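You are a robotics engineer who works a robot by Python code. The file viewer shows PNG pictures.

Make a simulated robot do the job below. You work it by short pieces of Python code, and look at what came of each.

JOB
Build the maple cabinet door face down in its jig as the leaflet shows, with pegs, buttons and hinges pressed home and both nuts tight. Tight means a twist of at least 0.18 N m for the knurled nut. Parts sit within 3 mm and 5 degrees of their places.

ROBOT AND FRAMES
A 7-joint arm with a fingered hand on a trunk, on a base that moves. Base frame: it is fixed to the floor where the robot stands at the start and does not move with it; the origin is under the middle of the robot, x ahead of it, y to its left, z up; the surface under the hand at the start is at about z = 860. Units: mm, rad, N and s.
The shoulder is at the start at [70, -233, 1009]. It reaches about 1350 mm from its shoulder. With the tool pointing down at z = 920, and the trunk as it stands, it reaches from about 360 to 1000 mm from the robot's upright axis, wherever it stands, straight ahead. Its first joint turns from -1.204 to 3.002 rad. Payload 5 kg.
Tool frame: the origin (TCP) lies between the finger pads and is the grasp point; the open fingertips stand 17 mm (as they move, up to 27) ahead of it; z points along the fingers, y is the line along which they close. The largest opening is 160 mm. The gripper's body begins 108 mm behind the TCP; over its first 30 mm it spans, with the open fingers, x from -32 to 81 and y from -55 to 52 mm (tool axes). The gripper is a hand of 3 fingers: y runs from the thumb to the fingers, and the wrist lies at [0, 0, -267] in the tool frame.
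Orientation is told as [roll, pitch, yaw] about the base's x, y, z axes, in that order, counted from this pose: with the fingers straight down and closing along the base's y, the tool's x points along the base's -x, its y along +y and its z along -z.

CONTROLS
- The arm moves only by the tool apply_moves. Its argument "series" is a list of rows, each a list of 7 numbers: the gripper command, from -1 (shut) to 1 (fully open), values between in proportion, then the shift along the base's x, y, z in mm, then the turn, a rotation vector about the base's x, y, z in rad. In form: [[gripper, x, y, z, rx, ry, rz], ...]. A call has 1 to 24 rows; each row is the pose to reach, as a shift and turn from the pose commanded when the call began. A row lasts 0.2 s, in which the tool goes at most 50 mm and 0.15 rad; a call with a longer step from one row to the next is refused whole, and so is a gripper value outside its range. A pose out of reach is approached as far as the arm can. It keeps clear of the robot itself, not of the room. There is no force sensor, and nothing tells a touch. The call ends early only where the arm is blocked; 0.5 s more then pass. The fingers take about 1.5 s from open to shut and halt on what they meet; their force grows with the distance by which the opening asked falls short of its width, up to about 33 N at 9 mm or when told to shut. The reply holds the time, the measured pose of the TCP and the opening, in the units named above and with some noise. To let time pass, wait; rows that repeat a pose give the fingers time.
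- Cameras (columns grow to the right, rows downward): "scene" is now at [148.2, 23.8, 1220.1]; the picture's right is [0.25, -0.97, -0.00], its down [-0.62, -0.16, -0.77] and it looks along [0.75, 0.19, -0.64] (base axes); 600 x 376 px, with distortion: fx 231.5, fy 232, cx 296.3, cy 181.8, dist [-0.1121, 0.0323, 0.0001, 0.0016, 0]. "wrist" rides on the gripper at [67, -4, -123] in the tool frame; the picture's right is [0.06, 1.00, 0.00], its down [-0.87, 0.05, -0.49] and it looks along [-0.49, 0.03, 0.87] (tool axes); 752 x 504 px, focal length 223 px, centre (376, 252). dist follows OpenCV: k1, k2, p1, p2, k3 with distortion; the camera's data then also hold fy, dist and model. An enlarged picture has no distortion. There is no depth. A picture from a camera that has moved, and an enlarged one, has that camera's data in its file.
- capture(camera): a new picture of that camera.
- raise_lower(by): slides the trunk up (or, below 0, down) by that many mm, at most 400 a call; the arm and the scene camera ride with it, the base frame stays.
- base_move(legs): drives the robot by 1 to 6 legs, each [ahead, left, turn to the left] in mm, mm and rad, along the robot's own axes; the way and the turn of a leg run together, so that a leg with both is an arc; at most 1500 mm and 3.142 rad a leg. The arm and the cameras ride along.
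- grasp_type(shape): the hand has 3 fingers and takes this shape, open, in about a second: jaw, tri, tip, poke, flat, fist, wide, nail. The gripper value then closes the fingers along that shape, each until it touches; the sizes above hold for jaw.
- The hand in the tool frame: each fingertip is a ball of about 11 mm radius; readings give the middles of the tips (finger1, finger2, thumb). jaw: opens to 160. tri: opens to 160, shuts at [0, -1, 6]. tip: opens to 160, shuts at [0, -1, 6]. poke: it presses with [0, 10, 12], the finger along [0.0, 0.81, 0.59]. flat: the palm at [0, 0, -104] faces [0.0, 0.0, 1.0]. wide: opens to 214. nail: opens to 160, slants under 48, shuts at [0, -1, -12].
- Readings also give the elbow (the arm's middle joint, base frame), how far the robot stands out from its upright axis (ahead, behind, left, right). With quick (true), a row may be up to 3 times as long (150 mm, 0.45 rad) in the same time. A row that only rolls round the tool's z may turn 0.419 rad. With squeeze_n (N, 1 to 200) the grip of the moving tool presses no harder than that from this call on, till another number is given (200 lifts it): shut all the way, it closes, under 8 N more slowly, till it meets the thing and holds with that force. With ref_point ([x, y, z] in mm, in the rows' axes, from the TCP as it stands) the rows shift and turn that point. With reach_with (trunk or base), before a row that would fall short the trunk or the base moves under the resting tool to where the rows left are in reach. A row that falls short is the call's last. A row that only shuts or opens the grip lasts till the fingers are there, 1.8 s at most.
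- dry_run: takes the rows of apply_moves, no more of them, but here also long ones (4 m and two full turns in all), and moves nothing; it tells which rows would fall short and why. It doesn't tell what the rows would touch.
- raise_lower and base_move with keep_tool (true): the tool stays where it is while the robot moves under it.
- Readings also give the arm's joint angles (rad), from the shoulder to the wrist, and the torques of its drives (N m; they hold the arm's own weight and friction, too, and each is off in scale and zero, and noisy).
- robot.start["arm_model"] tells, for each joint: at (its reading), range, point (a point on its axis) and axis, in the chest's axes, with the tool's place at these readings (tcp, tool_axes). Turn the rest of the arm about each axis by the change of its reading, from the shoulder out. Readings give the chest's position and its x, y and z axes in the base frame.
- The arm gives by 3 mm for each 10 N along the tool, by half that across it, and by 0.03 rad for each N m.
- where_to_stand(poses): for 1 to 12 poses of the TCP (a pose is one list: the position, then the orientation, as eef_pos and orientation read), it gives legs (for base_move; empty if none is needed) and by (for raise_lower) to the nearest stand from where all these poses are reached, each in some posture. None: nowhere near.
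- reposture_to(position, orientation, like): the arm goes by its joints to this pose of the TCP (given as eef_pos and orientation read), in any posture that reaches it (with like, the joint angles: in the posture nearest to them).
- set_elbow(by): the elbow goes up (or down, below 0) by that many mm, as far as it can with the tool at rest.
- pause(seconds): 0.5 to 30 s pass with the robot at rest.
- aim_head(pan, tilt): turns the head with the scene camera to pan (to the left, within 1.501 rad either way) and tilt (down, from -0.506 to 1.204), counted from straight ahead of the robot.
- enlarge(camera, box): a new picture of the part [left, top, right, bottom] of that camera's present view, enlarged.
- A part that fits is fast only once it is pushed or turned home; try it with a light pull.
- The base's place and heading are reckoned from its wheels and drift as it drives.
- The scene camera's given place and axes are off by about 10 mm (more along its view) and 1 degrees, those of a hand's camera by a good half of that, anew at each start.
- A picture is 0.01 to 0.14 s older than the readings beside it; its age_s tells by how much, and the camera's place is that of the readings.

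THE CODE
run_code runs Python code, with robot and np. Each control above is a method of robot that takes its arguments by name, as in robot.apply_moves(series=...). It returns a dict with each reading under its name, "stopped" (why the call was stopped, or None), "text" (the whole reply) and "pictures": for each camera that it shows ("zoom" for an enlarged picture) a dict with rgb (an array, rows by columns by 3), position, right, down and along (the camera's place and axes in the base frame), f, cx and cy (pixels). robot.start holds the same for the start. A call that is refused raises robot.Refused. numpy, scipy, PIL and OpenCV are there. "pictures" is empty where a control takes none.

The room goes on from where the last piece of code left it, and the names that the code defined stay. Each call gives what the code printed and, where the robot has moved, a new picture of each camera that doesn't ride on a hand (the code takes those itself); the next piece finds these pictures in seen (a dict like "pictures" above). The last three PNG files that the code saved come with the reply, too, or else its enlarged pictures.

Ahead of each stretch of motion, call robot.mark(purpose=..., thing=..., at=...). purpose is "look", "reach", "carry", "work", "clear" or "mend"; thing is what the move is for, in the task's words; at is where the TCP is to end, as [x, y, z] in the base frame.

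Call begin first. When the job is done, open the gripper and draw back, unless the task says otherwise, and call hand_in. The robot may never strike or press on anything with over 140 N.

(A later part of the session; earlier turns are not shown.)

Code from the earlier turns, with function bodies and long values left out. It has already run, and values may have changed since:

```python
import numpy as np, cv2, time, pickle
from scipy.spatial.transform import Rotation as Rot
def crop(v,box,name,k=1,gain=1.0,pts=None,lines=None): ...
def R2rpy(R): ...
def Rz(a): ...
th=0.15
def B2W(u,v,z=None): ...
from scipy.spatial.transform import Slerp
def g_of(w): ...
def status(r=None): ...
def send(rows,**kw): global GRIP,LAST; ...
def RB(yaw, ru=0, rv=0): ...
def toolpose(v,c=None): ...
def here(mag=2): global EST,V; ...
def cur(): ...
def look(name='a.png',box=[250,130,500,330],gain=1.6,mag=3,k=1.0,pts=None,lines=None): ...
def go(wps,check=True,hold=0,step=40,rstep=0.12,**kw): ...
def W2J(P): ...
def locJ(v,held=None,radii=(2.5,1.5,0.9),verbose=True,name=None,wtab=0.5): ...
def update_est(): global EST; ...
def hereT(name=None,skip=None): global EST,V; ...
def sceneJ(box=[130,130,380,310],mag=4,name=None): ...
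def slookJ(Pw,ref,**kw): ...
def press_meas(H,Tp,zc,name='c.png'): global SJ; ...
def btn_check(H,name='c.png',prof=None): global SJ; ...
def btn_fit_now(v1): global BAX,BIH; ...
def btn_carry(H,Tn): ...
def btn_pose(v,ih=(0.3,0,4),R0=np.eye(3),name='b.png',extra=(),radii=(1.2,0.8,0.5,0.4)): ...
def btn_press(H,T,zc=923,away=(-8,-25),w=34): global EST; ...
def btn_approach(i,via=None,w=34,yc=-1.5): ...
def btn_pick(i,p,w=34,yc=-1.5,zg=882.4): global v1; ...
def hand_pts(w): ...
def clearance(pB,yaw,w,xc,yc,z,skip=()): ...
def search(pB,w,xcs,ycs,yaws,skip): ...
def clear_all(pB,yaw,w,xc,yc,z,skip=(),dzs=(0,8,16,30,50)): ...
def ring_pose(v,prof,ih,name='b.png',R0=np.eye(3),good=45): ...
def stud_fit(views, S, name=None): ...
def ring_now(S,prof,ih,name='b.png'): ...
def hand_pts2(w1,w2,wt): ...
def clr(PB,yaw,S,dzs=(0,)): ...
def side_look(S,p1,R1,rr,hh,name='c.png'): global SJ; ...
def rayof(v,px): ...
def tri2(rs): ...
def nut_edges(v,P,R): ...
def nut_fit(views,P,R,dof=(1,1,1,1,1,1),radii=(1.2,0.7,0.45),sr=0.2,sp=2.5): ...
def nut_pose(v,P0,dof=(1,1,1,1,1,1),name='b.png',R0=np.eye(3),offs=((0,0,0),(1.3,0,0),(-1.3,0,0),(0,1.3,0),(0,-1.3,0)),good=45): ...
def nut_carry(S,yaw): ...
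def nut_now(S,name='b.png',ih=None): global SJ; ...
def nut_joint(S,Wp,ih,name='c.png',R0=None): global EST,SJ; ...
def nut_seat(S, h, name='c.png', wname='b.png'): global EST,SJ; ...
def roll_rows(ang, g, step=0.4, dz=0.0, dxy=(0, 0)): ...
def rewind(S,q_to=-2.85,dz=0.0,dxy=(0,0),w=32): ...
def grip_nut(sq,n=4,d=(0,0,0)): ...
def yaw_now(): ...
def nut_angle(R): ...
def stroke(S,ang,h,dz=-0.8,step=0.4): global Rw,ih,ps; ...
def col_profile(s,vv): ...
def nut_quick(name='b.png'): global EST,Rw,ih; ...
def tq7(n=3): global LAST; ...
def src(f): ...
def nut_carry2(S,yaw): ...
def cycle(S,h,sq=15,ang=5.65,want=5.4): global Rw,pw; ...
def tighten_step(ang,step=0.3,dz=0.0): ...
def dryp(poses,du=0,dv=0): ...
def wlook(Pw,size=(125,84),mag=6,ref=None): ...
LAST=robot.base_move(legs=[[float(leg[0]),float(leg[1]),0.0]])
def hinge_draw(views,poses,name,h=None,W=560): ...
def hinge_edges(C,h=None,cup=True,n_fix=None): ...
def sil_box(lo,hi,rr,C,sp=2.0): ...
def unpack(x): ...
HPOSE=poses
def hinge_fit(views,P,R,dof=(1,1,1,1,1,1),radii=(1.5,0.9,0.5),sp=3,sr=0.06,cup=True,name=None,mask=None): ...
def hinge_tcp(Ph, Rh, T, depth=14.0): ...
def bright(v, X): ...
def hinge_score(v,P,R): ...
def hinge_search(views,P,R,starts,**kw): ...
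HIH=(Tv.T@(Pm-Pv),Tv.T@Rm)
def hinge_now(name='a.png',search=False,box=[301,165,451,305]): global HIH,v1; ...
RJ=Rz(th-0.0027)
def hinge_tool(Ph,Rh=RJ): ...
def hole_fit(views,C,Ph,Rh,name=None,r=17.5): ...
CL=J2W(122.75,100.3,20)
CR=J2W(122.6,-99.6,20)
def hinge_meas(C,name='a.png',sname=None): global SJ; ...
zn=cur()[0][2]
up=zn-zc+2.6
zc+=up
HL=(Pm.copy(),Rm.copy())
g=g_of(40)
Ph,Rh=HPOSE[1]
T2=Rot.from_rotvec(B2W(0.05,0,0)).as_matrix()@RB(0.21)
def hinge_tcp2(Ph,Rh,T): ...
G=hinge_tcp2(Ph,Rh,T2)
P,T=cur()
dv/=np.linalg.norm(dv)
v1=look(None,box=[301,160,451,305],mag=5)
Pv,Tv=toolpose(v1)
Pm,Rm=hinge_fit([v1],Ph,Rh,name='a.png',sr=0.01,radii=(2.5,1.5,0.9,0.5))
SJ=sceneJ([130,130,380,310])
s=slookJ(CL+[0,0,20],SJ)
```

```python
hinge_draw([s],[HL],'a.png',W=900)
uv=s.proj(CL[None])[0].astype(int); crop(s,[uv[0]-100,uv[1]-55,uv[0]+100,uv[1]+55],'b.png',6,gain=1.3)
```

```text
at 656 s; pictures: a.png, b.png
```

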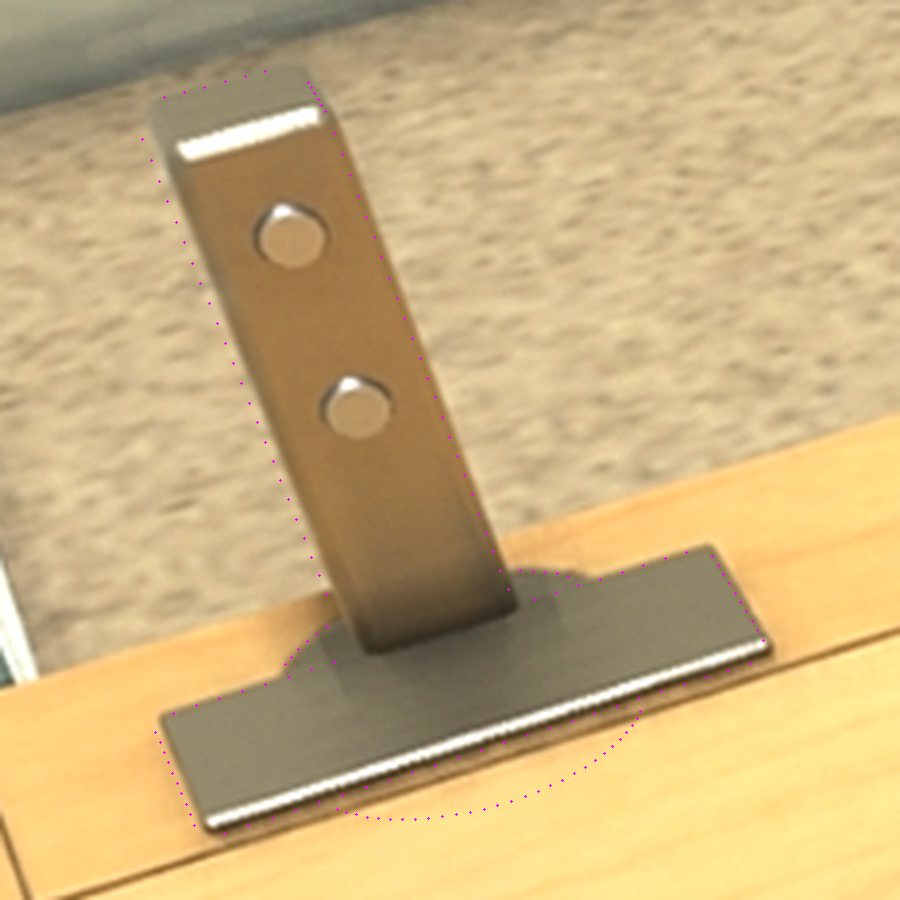

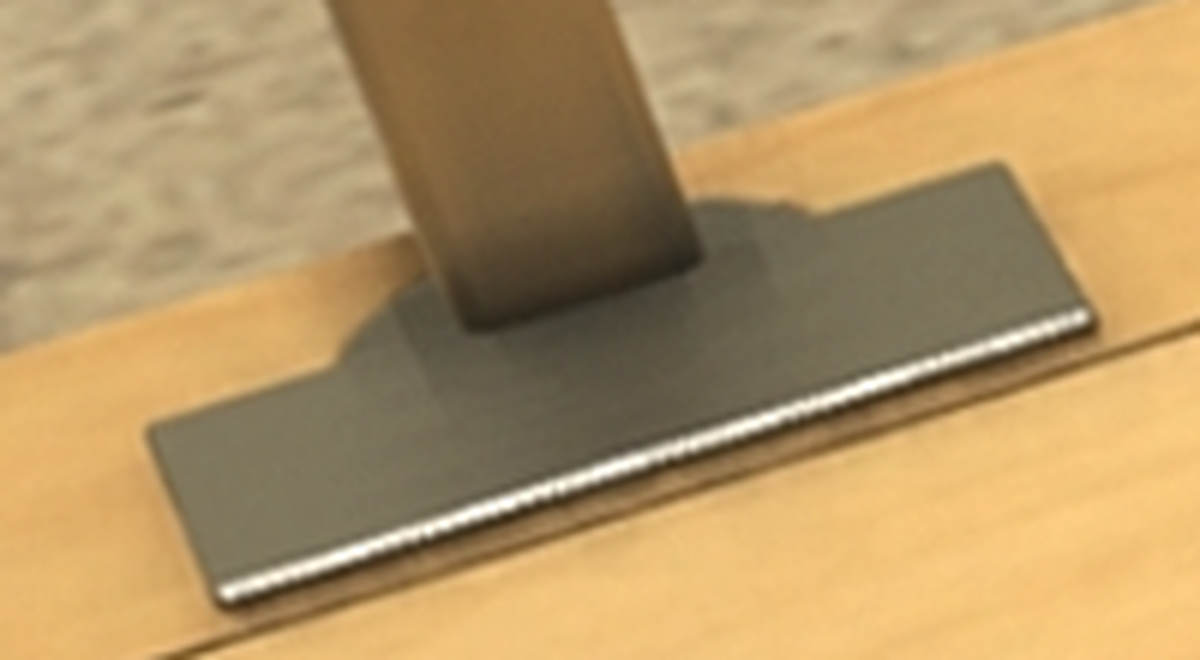

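```python
Pm,Rm=hinge_fit([v1],Pm,Rz(th),dof=(1,1,1,0,0,1),radii=(1.5,0.9,0.5)); print('post top in tool',Tv.T@(Pm+Rm@[8.95,0,70.8]-Pv))
EST=(LAST['clock'],Pv,Tv,v1); G=hinge_tcp2(Pm,Rm,T2)
go([(G+[0,0,10],T2,g,14),(G,T2,g,9)])
v1=look(None,box=[301,160,451,305],mag=5); Pv,Tv=toolpose(v1); Pm,Rm=hinge_fit([v1],Pm,Rm,sr=0.004,radii=(2,1.2,0.7,0.5),name='a.png'); d=Tv.T@(Pm+Rm@[8.95,0,56.8]-Pv); print('grip point in tool',d)
```

```text
hinge n [106] med [0.1] B [ 442.82 -363.11  867.12] rpy(B) [0.0, 0.0, 0.001] sd [0.05 0.03 0.21 0.13]
post top in tool [-0.77  2.74 20.25]
t 657.3 B [ 444.33 -363.08  931.6 ] rpy [0.044, -0.017] yaw-th 0.202 w 40.2 q [ 2.39  0.43 -2.27  1.71 -1.15  0.72  0.3 ] elbowB [   0. -383. 1374.] stop None
   tips [[15.4, 31.0, 6.2], [-15.1, 30.8, 6.0], [0.5, -31.6, 5.3]] tq [56.17, -5.57, 20.17, -11.27, 0.43, -0.18, 0.01] chest z 1008.2
   hinge n [115] med [0.04] B [ 442.14 -363.94  868.17] rpy(B) [-0.001, -0.003, -0.003] sd [0.04 0.04 0.14 0.1  0.14 0.12]
grip point in tool [-2.43  0.14  6.61]
at 657 s; pictures: scene, a.png
```

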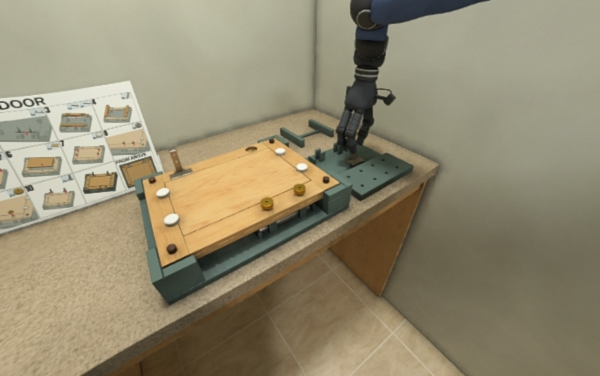

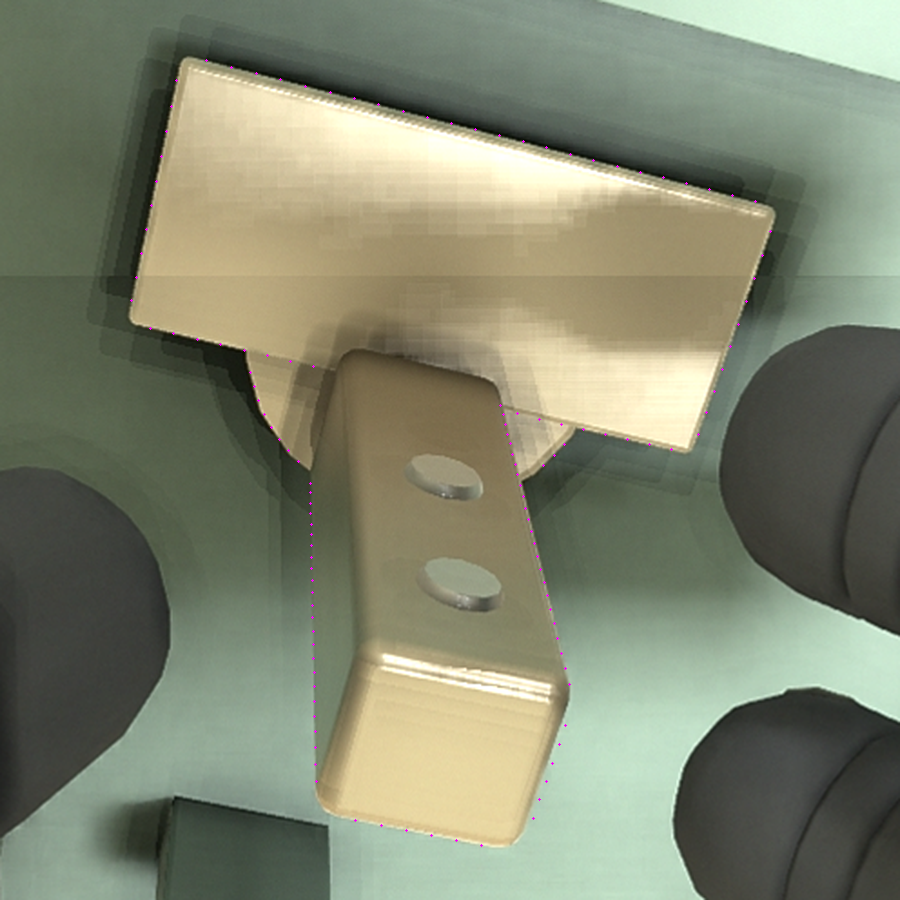

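```python
dd=Tv@(d-np.array([-2.0,1.5,5.5]))
grip_nut(200,n=4,d=dd)
HIH=(np.array([9.0,0.8,61.5]),HIH[1]); Pm,Rm=hinge_now(search=True)
```

```text
t 658.6 B [ 445.01 -362.57  929.1 ] rpy [0.044, -0.017] yaw-th 0.202 w 8.2 q [ 2.39  0.43 -2.27  1.7  -1.15  0.71  0.3 ] elbowB [   4. -382. 1374.] stop None
   tips [[16.4, 15.1, 6.0], [-14.7, 17.3, 6.8], [0.4, -16.3, 6.0]] tq [57.35, -5.27, 20.17, -11.05, 0.34, -0.03, -0.05] chest z 1008.2
   score 59
   hinge n [66] med [0.01] B [ 442.29 -362.56  867.78] rpy(B) [-0.022, 0.006, -0.04] sd [0.04 0.04 0.19 0.17 0.19 0.14]
   cup in tool [ 8.34  1.18 60.25] grip point [-1.92  2.66  3.7 ] rel rpy [-0.07  0.01 -0.25]
at 659 s; pictures: scene, a.png
```

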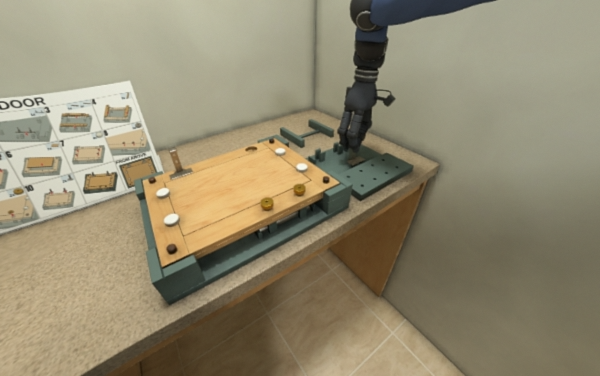

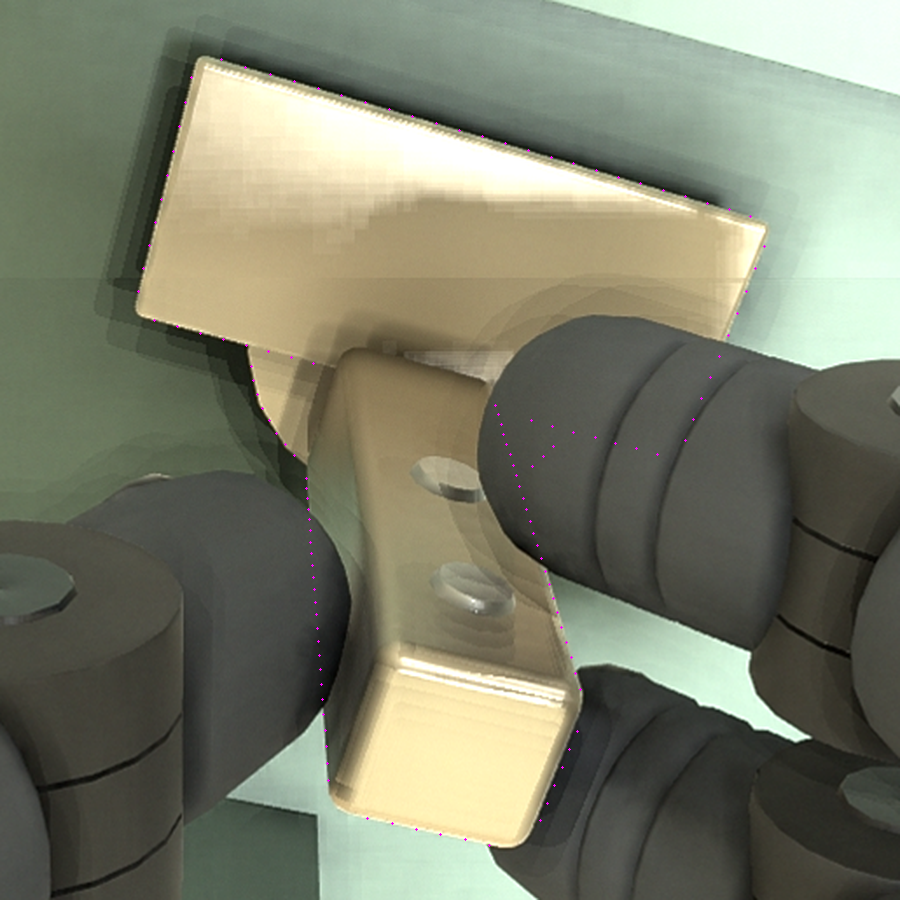

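```python
robot.mark(purpose='carry',thing='second hinge',at=[float(CR[0]+9),float(CR[1]),985.])
send([[-1,0,0,z_,0,0,0] for z_ in (0.1,0.5,1.5,3.5,7,10)]); status()
Pm,Rm=hinge_now(search=True)
```

```text
t 660.3 B [ 444.92 -363.87  938.3 ] rpy [0.045, -0.016] yaw-th 0.203 w 5.7 q [ 2.4   0.43 -2.27  1.7  -1.16  0.73  0.29] elbowB [   2. -384. 1377.] stop None
   tips [[15.6, 1.2, 1.9], [-15.2, 16.7, 5.6], [-0.2, -10.9, 2.4]] tq [57.85, -6.41, 20.02, -12.5, 0.33, -0.27, -0.05] chest z 1008.2
   score 38
   hinge n [45] med [0.02] B [ 441.21 -361.85  878.72] rpy(B) [-0.023, -0.014, -0.182] sd [0.05 0.07 0.26 0.35 0.26 0.16]
   cup in tool [ 8.73  1.93 57.18] grip point [-0.32  2.73  0.4 ] rel rpy [-0.07 -0.01 -0.39]
at 660 s; pictures: scene, a.png
```

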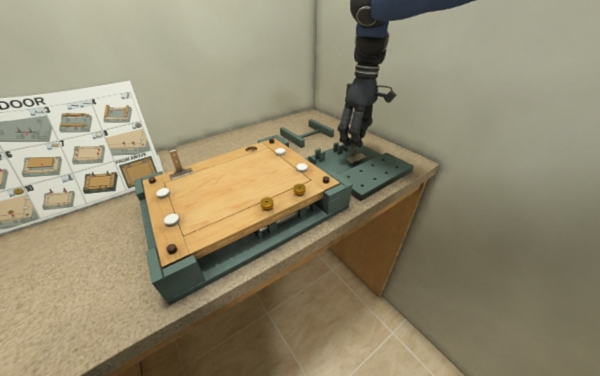

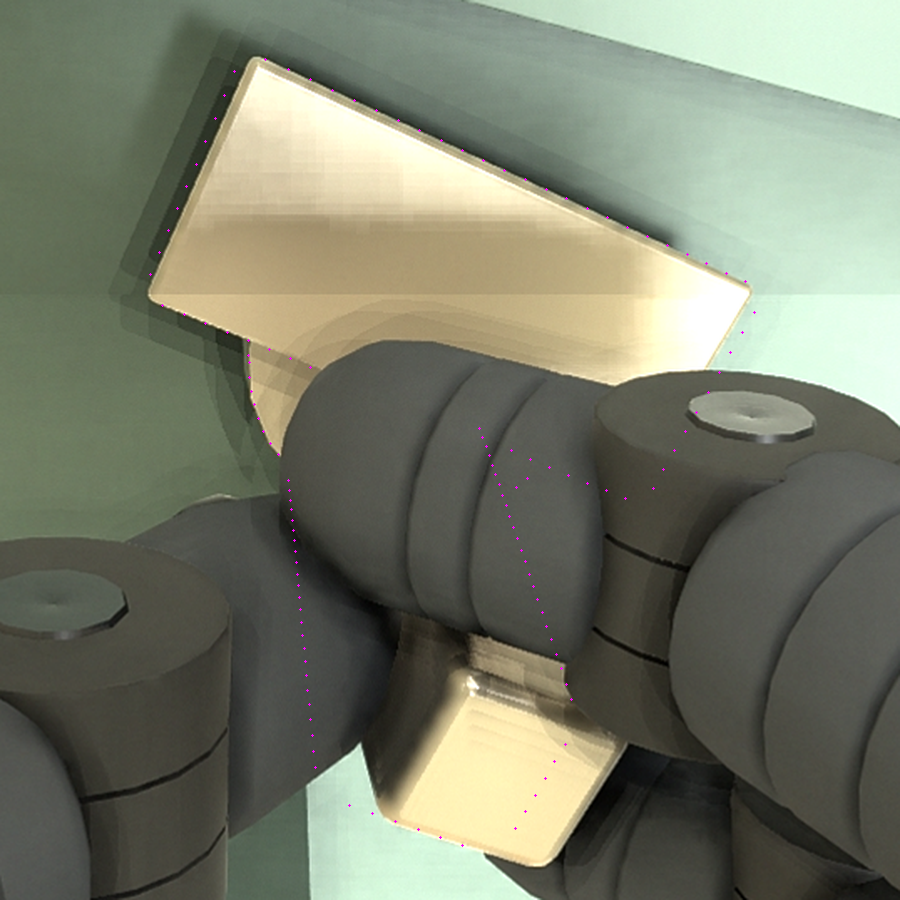

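```python
Pv,Tv=toolpose(v1)
Pm,Rm=hinge_search([v1],Pm,Rm,[((0,dv_,-2),(ru,rv,0)) for ru in (-0.05,-0.1) for rv in (0,0.04) for dv_ in (0,-1.5)],mask=bright)
HIH=(Tv.T@(Pm-Pv),Tv.T@Rm); Pm,Rm=hinge_now()
```

```text
score 50
   score 54
   hinge n [68] med [0.04] B [ 441.25 -362.73  876.5 ] rpy(B) [-0.125, 0.003, -0.202] sd [0.04 0.05 0.17 0.17 0.2  0.15]
   cup in tool [ 8.9   0.95 59.36] grip point [-3.23  6.47  3.43] rel rpy [-0.17  0.   -0.41]
at 660 s; pictures: a.png
```

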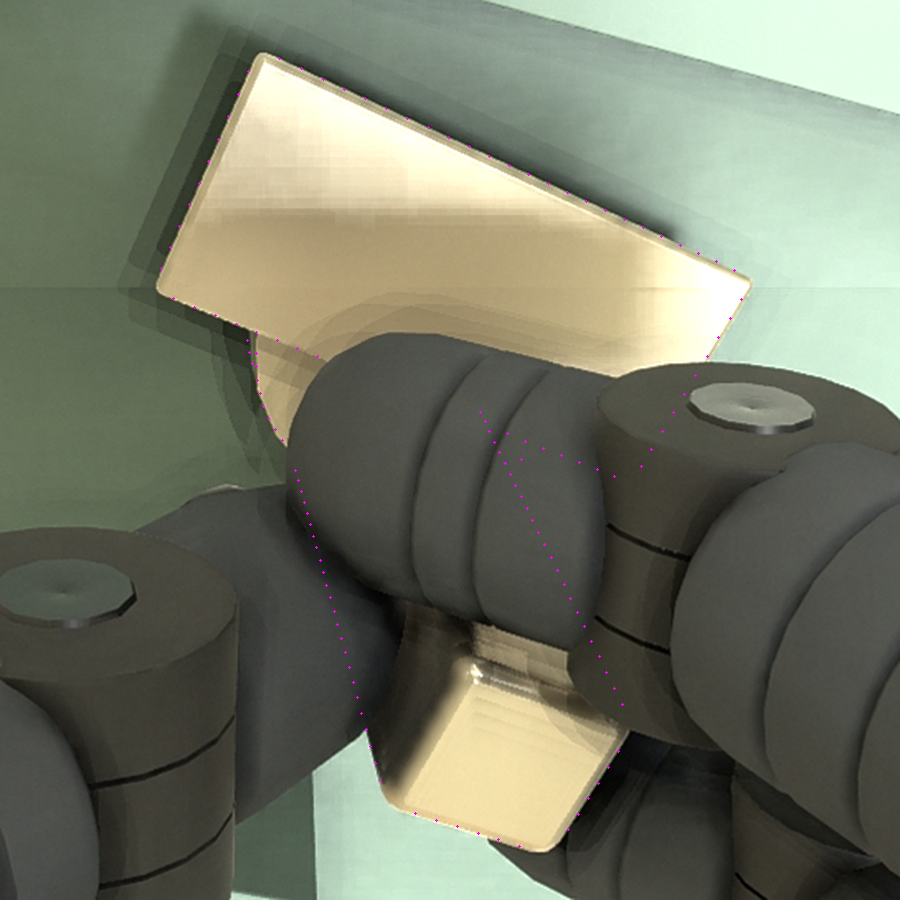

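```python
P,T=toolpose(v1); EST=(LAST['clock'],P,T,v1); Pc=P+T@HIH[0]; dv=(CR-Pc)*[1,1,0]; dv/=np.linalg.norm(dv)
Tt=hinge_tool(CR)[1]; print(R2rpy(Tt)-[0,0,th])
Tmid=Slerp([0,1],Rot.from_matrix([T,Tt]))([0.45])[0].as_matrix()
wps=[(P+[0,0,45],T,-1,20),(Pc*[1,1,0]+[0,0,966]+dv*25-Tmid@HIH[0],Tmid,-1,26),(hinge_tool(CR+[0,0,37]-dv*35)[0],Tt,-1,36),(hinge_tool(CR+[0,0,21])[0],Tt,-1,20),(hinge_tool(CR+[0,0,7])[0],Tt,-1,9)]
go(wps)
here(); locJ(V); update_est(); Pm,Rm=hinge_now(search=True); print('cup - hole',W2J(Pm)-W2J(CR))
SJ=sceneJ([130,130,380,310]); s=slookJ(CR+[0,0,20],SJ); hinge_draw([s],[(Pm,Rm)],'b.png',W=900)
```

```text
[ 0.16 -0.07  0.4 ]
t 663.8 B [ 599.94 -105.03 1002.4 ] rpy [0.156, -0.059] yaw-th 0.399 w 4.4 q [ 2.34  0.09 -2.03  1.47 -1.14  0.93  0.36] elbowB [ 154. -258. 1386.] stop None
   tips [[14.9, 0.1, 2.4], [-15.2, 16.7, 5.6], [-0.2, -10.9, 2.4]] tq [60.36, 8.97, 19.0, -12.94, 0.59, -0.03, 0.02] chest z 1008.6
   loc n=378 med 0.21 adj [-0.96  1.08  1.32 -0.52 -0.23  1.84] sd [0.11 0.12 0.12 0.23 0.29 0.2 ]
   HERE B [ 602.31 -106.31 1002.64] tilt [159.2 -59.9] yaw-th 0.4009
   locJ wrist n 417 med 0.24 table 378 0.19 adj [-1.01 -0.12  1.36  0.65 -0.4   3.77] sd [0.09 0.09 0.09 0.32 0.2  0.23]
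   HERE(J) [ 129.31 -108.64   89.76] tilt [160.1 -60.7] yaw-J 0.4055
   score 42
   hinge n [51] med [0.01] B [589.12 -98.26 943.69] rpy(B) [0.016, 0.077, 0.002] sd [0.05 0.07 0.23 0.23 0.29 0.18]
   cup in tool [11.91  3.82 59.84] grip point [-3.34  6.63  4.47] rel rpy [-0.15  0.07 -0.42]
cup - hole [-6.21 -0.09 10.69]
   locJ scene n 734 med 0.25 table 183 0.06 adj [-0.14 -1.91  0.55  0.78  0.7   1.46] sd [0.11 0.16 0.14 0.17 0.16 0.21]
at 664 s; pictures: scene, a.png, b.png
```

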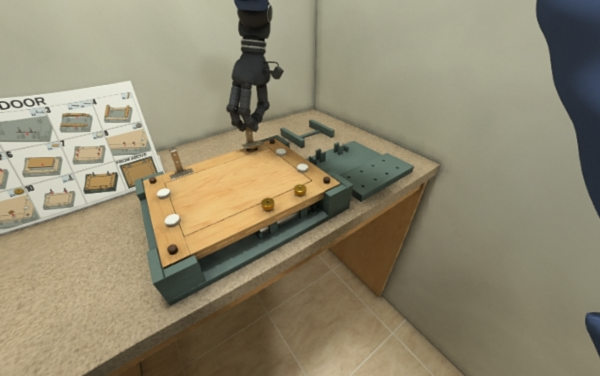

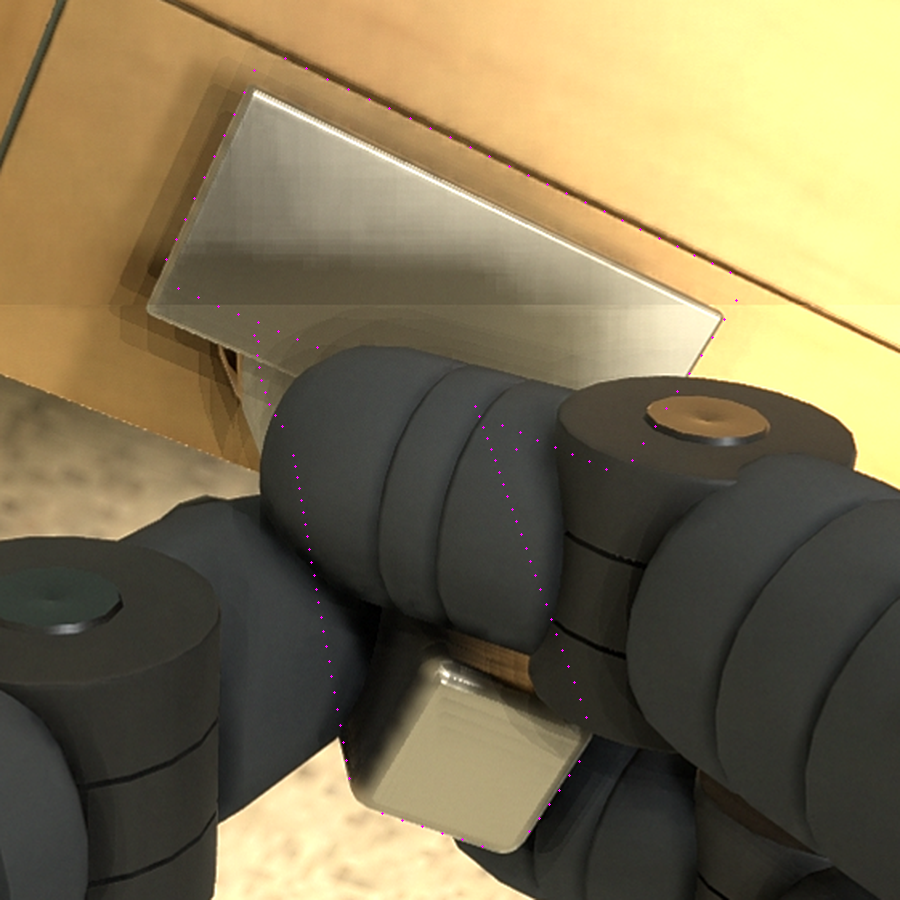

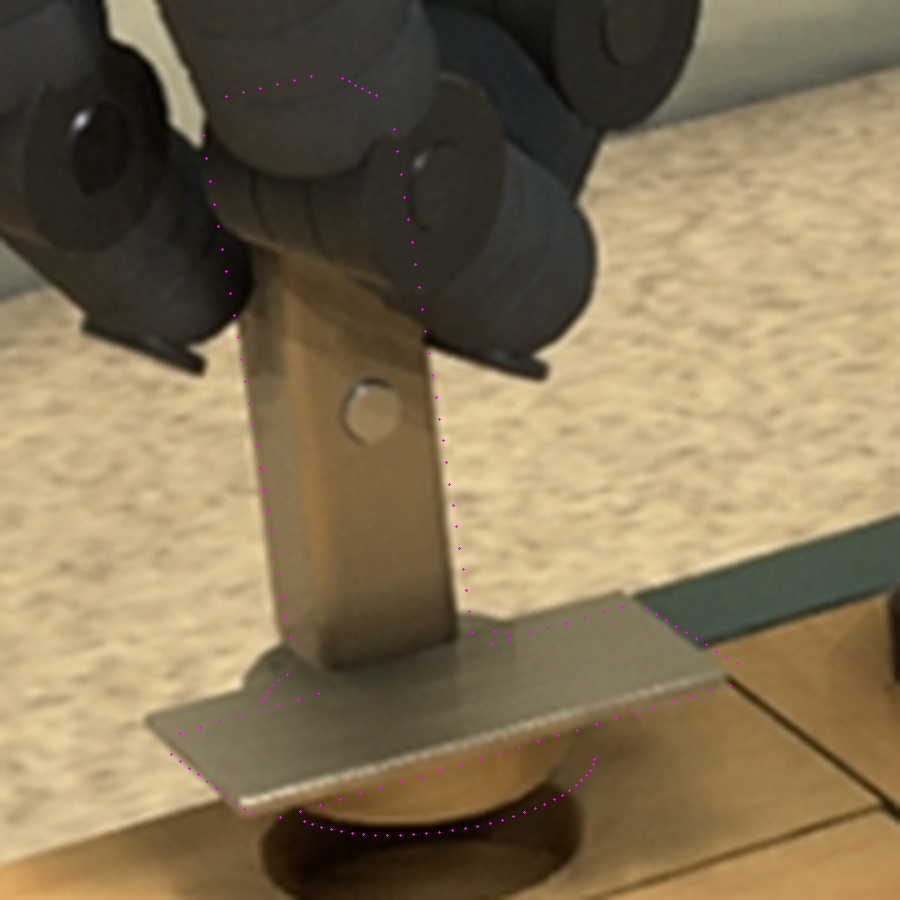

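```python
def hinge_both(C,P0,R0,starts=(((0,0,0),(0,0,0)),),name='a.png'):
    global HIH,SJ,s
    Pv,Tv=toolpose(v1)
    Pm,Rm=hinge_search([v1,s],P0,R0,list(starts),mask=bright); Pm,Rm=hinge_fit([v1,s],Pm,Rm,radii=(0.6,0.4),mask=bright,name=name)
    HIH=(Tv.T@(Pm-Pv),Tv.T@Rm); print('   cup - hole',W2J(Pm)-W2J(C),'in tool',HIH[0],'grip point',Tv.T@(Pm+Rm@[8.95,0,56.8]-Pv)); return Pm,Rm
Pm,Rm=hinge_both(CR,CR+B2W(-1,0,9.5),RJ,starts=[((du,dv_,dz),(0.01,0,0)) for du in (-1,1) for dv_ in (0,1) for dz in (-1,1)])
Xs=hole_fit([s],CR,Pm,Rm,name='b.png')
```

```text
score 70
   hinge n [53, 91] med [0.07, 0.09] B [594.56 -98.32 943.75] rpy(B) [0.023, -0.016, -0.017] sd [0.04 0.05 0.05 0.15 0.14 0.18]
   cup - hole [-0.77 -0.14 10.75] in tool [ 6.93  1.63 59.73] grip point [-3.33  6.2   3.33]
   hole n [36] J [122.29 -99.57  20.  ] r 17.26
at 664 s; pictures: a.png, b.png
```

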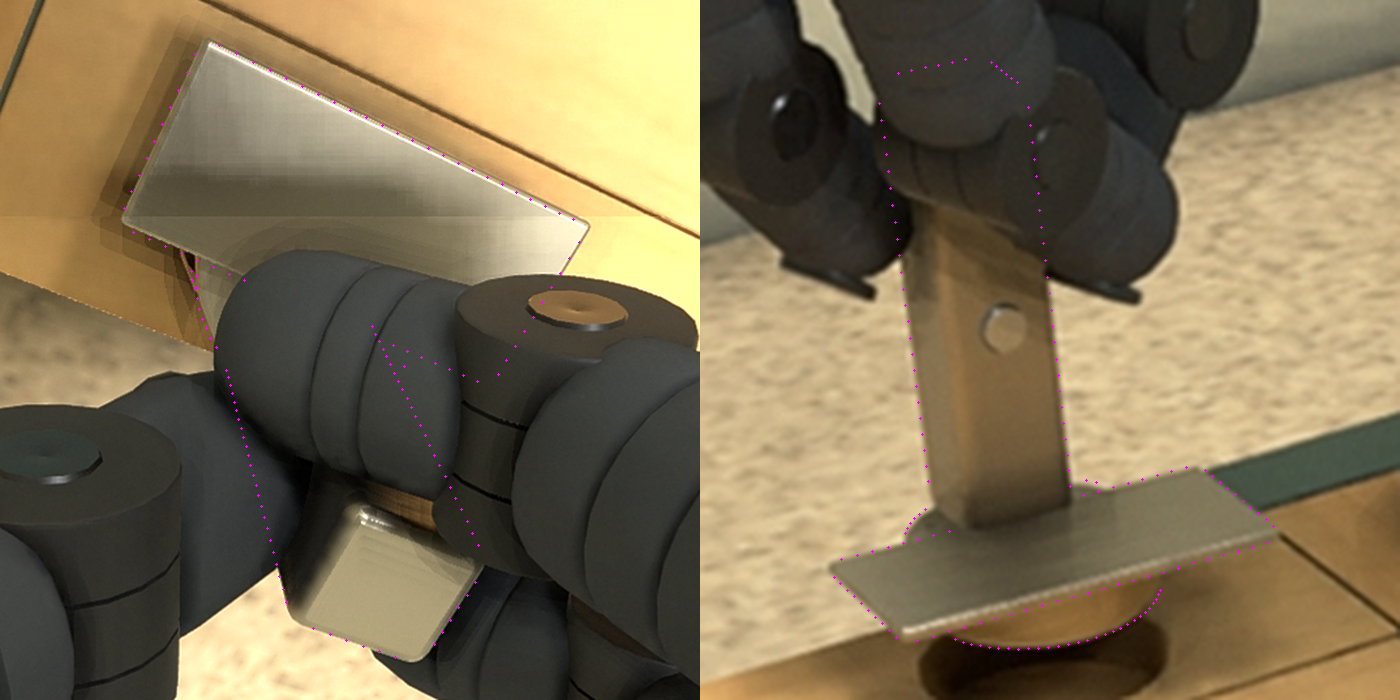

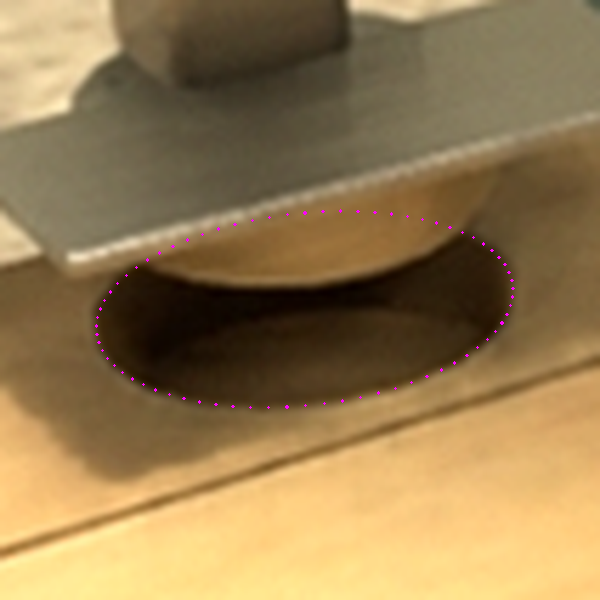

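```python
CRa=CR+B2W(0.2,0.2,0)
p,t=hinge_tool(CRa+[0,0,2.5]); go([(p,t,-1,4)])
def hinge_meas2(C,name='a.png'):
    global SJ,s,v1
    here(); locJ(V); update_est(); v1=look(None,box=[301,165,451,305],mag=5); Pv,Tv=toolpose(v1); SJ=sceneJ([130,130,380,310]); s=slookJ(C+[0,0,20],SJ)
    return hinge_both(C,Pv+Tv@HIH[0],Tv@HIH[1],starts=[((0,0,0),(0,0,0)),((1,0,0),(0,-0.02,0))],name=name)
Pm,Rm=hinge_meas2(CR)
```

```text
t 665.0 B [ 603.   -102.87  994.3 ] rpy [0.137, -0.038] yaw-th 0.416 w 4.1 q [ 2.34  0.06 -2.04  1.46 -1.14  0.92  0.35] elbowB [ 166. -248. 1387.] stop None
   tips [[14.9, 0.1, 2.4], [-15.2, 16.7, 5.6], [-0.2, -10.9, 2.4]] tq [60.56, 9.69, 17.9, -13.79, 0.38, 0.0, 0.03] chest z 1008.6
   loc n=368 med 0.16 adj [-0.61  0.03  0.99 -1.09  0.18 -1.24] sd [0.11 0.13 0.12 0.24 0.32 0.23]
   HERE B [ 605.65 -103.74  994.02] tilt [139.1 -40.3] yaw-th 0.4162
   locJ wrist n 373 med 0.28 table 368 0.15 adj [-0.33 -1.06  1.16 -0.04  0.79  0.64] sd [0.08 0.1  0.09 0.36 0.2  0.24]
   HERE(J) [ 132.9  -106.     81.23] tilt [140.3 -40.4] yaw-J 0.4208
   locJ scene n 711 med 0.24 table 185 0.06 adj [-0.21 -1.94  0.4   0.78  0.55  1.42] sd [0.11 0.15 0.14 0.17 0.16 0.2 ]
   score 71
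   hinge n [52, 105] med [0.08, 0.11] B [597.27 -97.49 934.95] rpy(B) [-0.008, -0.002, -0.016] sd [0.05 0.04 0.05 0.14 0.14 0.19]
   cup - hole [1.94 0.69 1.95] in tool [ 7.13  1.54 59.85] grip point [-3.36  6.14  3.5 ]
at 665 s; pictures: scene, a.png
```

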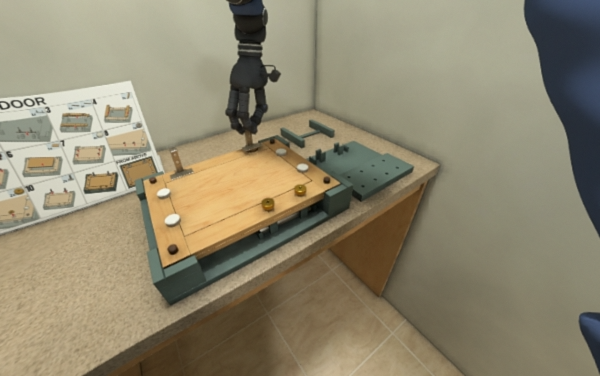

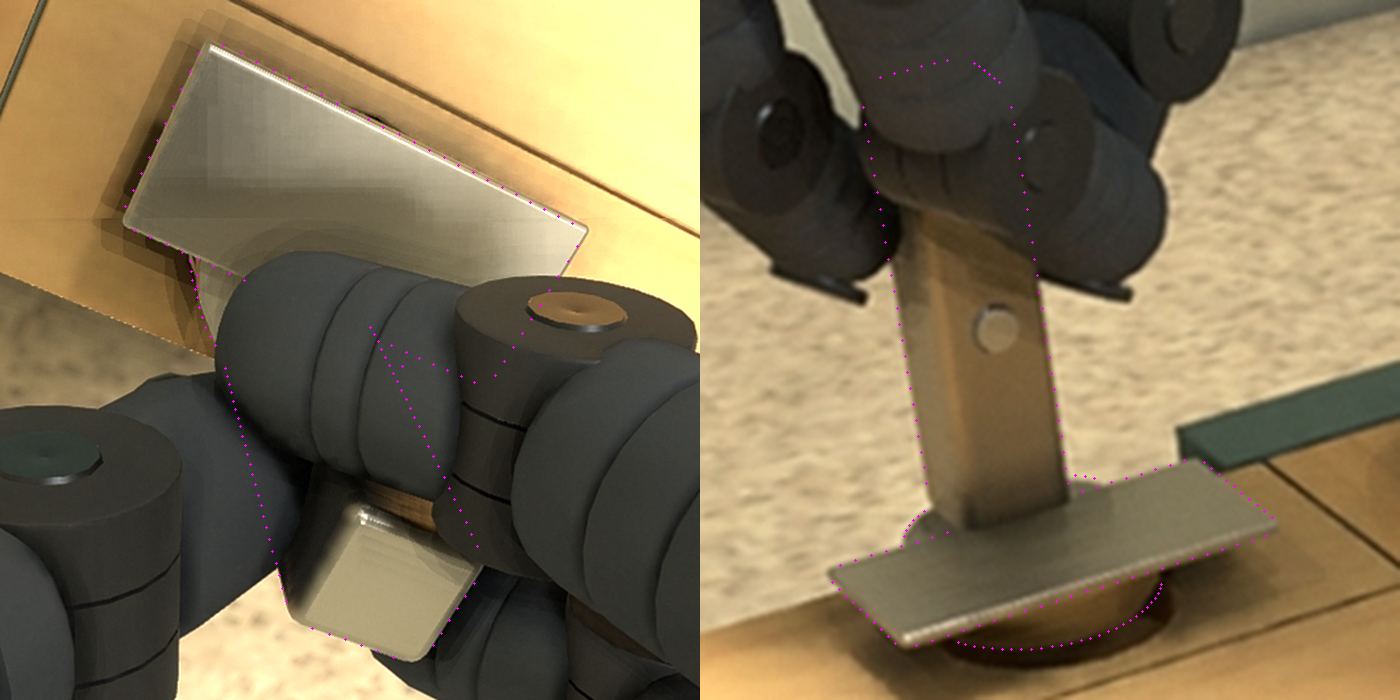

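```python
p,t=hinge_tool(CRa+[0,0,1.0]); go([(p,t,-1,1.5)])
Pm,Rm=hinge_meas2(CR)
```

```text
t 665.7 B [ 600.83 -103.15  993.7 ] rpy [0.148, -0.042] yaw-th 0.421 w 4.1 q [ 2.33  0.07 -2.04  1.46 -1.14  0.93  0.34] elbowB [ 162. -252. 1386.] stop None
   tips [[14.9, 0.1, 2.4], [-15.2, 16.7, 5.6], [-0.2, -10.9, 2.4]] tq [59.38, 9.45, 18.0, -12.51, 0.54, -0.04, -0.09] chest z 1008.6
   loc n=355 med 0.19 adj [-0.8   0.23 -0.43  0.39 -0.03  0.85] sd [0.11 0.13 0.13 0.25 0.33 0.25]
   HERE B [ 603.35 -104.35  993.25] tilt [151.9 -43.8] yaw-th 0.4250
   locJ wrist n 394 med 0.24 table 355 0.17 adj [-0.67 -0.86 -0.3   1.39  0.2   2.75] sd [0.08 0.09 0.09 0.36 0.2  0.24]
   HERE(J) [ 130.48 -106.61   80.42] tilt [152.9 -44.2] yaw-J 0.4295
   locJ scene n 691 med 0.25 table 184 0.07 adj [-0.09 -1.89  0.44  0.77  0.69  1.44] sd [0.11 0.15 0.14 0.17 0.16 0.21]
   score 67
   hinge n [45, 105] med [0.08, 0.1] B [594.8  -97.28 934.36] rpy(B) [0.007, -0.003, -0.003] sd [0.05 0.05 0.05 0.15 0.15 0.23]
   cup - hole [-0.53  0.89  1.36] in tool [ 6.96  1.61 59.75] grip point [-3.36  6.19  3.37]
at 666 s; pictures: scene, a.png
```

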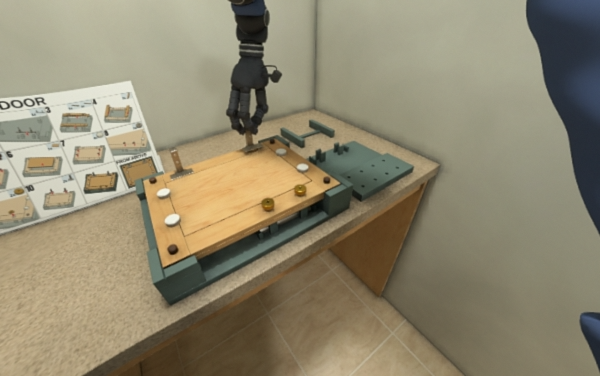

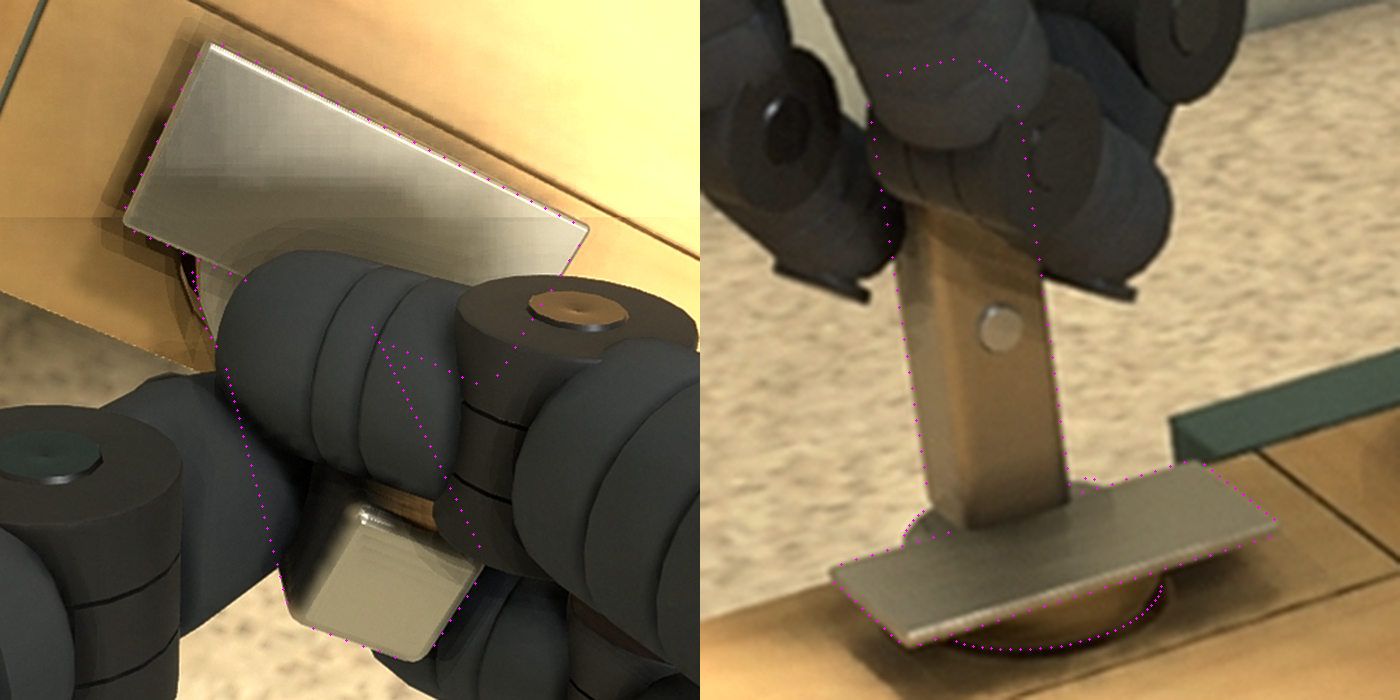

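```python
Cx=CR+B2W(0.05,0.25,0)
p,t=hinge_tool(Cx+[0,0,0.3]); p2,t=hinge_tool(Cx+[0,0,-5.5])
P,T=cur(); t=T; p=Cx+[0,0,0.3]-T@HIH[0]; p2=Cx+[0,0,-5.5]-T@HIH[0]
go([(p,t,-1,1.2),(p2,t,-1,2.2)])
Pm,Rm=hinge_meas2(CR)
```

```text
t 667.0 B [ 601.82 -104.    986.2 ] rpy [0.153, -0.044] yaw-th 0.431 w 3.7 q [ 2.33  0.07 -2.04  1.47 -1.13  0.92  0.33] elbowB [ 164. -255. 1381.] stop None
   tips [[14.9, 0.1, 2.4], [-15.2, 16.7, 5.6], [-0.2, -10.9, 2.4]] tq [60.81, 9.74, 18.95, -13.25, 0.57, 0.02, 0.07] chest z 1008.6
   loc n=356 med 0.18 adj [-0.49 -0.3   0.7   0.84  1.09 -0.25] sd [0.12 0.14 0.14 0.25 0.37 0.27]
   HERE B [ 603.98 -105.65  985.46] tilt [153.5 -43. ] yaw-th 0.4336
   locJ wrist n 402 med 0.24 table 356 0.15 adj [-0.54 -1.42  0.59  2.1   0.7   1.53] sd [0.08 0.09 0.09 0.34 0.19 0.24]
   HERE(J) [ 131.03 -107.9    72.45] tilt [154.4 -44.1] yaw-J 0.4381
   locJ scene n 709 med 0.23 table 187 0.07 adj [-0.14 -1.97  0.59  0.82  0.76  1.58] sd [0.11 0.15 0.14 0.17 0.16 0.21]
   score 63
   hinge n [49, 100] med [0.06, 0.1] B [595.63 -97.79 926.76] rpy(B) [0.027, -0.012, -0.004] sd [0.04 0.04 0.06 0.15 0.13 0.18]
   cup - hole [ 0.3   0.39 -6.24] in tool [ 6.26  2.19 59.51] grip point [-3.06  6.03  2.9 ]
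at 667 s; pictures: scene, a.png
```

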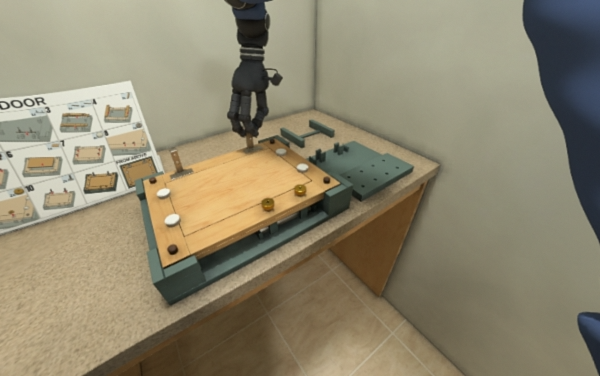

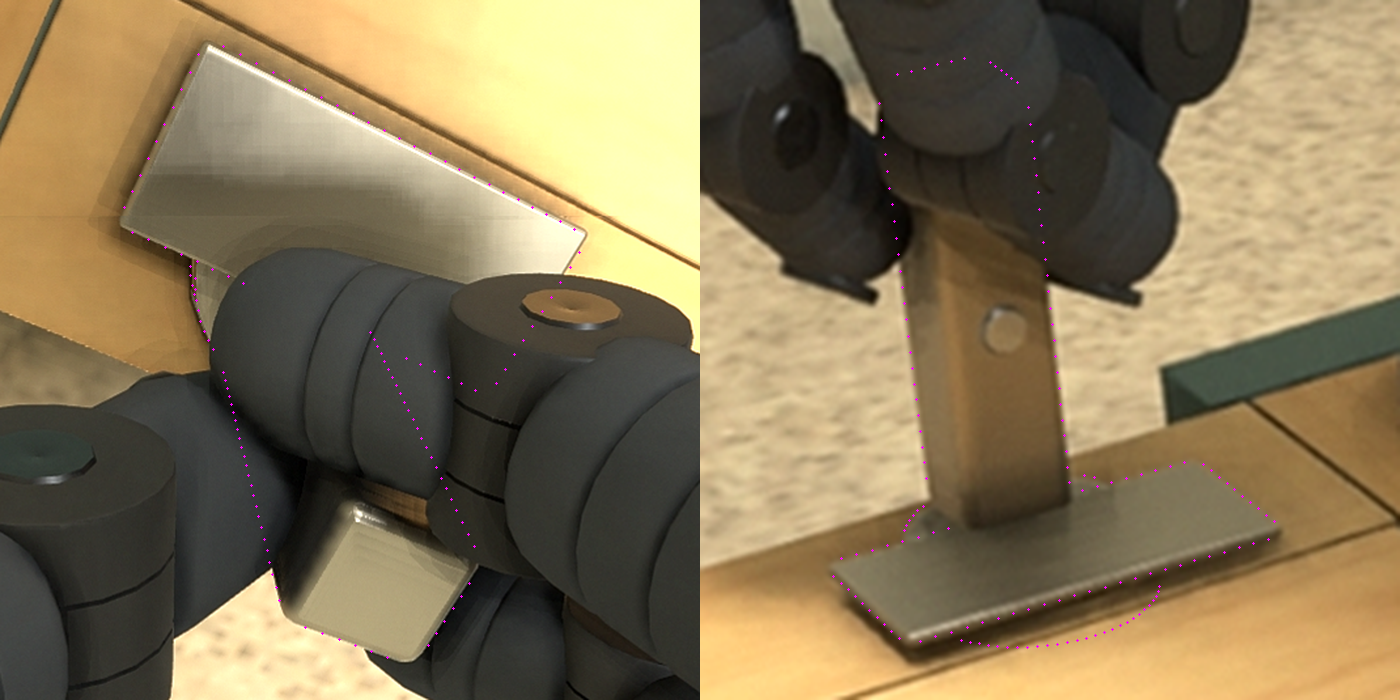

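```python
robot.mark(purpose='work',thing='second hinge',at=[float(x) for x in hinge_tool(CR-[0,0,9])[0]])
P,T=cur(); dz=-12.5; zc=P[2]+dz; d=B2W(0.5,1.1,0)
send([[-1,float(d[0]*k),float(d[1]*k),z_,0,0,0] for k,z_ in ((0.7,-1.5),(1,-4),(1,-7),(1,-10),(1,-12),(1,dz))]); status()
Pm,Rm=hinge_meas2(CR); print('force ~',(cur()[0][2]-zc)/0.3)
```

```text
t 668.6 B [ 600.69 -104.74  982.4 ] rpy [0.153, -0.051] yaw-th 0.430 w 5.3 q [ 2.33  0.07 -2.05  1.47 -1.11  0.92  0.35] elbowB [ 163. -257. 1381.] stop None
   tips [[14.9, 0.7, 2.5], [-14.6, 17.7, 6.2], [-0.3, -10.0, 2.7]] tq [45.03, 2.9, 11.72, -5.85, 0.48, -0.54, 0.08] chest z 1009.0
   loc n=346 med 0.16 adj [-1.28 -1.69 -0.74 -0.57  1.5   0.3 ] sd [0.12 0.16 0.15 0.25 0.4  0.3 ]
   HERE B [ 604.24 -105.73  981.77] tilt [153.3 -49.4] yaw-th 0.4330
   locJ wrist n 373 med 0.23 table 346 0.15 adj [-1.54 -2.5  -0.9   0.11  0.54  1.65] sd [0.08 0.09 0.09 0.34 0.19 0.25]
   HERE(J) [ 131.21 -107.74   68.69] tilt [153.4 -50.5] yaw-J 0.4371
   locJ scene n 724 med 0.24 table 184 0.06 adj [-0.08 -1.88  0.58  0.72  0.78  1.54] sd [0.11 0.15 0.14 0.17 0.16 0.21]
   score 67
   hinge n [56, 90] med [0.07, 0.14] B [595.09 -98.12 924.85] rpy(B) [0.0, -0.008, -0.004] sd [0.04 0.04 0.06 0.15 0.13 0.18]
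   cup - hole [-0.24  0.06 -8.15] in tool [ 7.41  2.41 57.58] grip point [-3.13  7.44  1.28]
force ~ 29.142835504984156
at 669 s; pictures: scene, a.png
```

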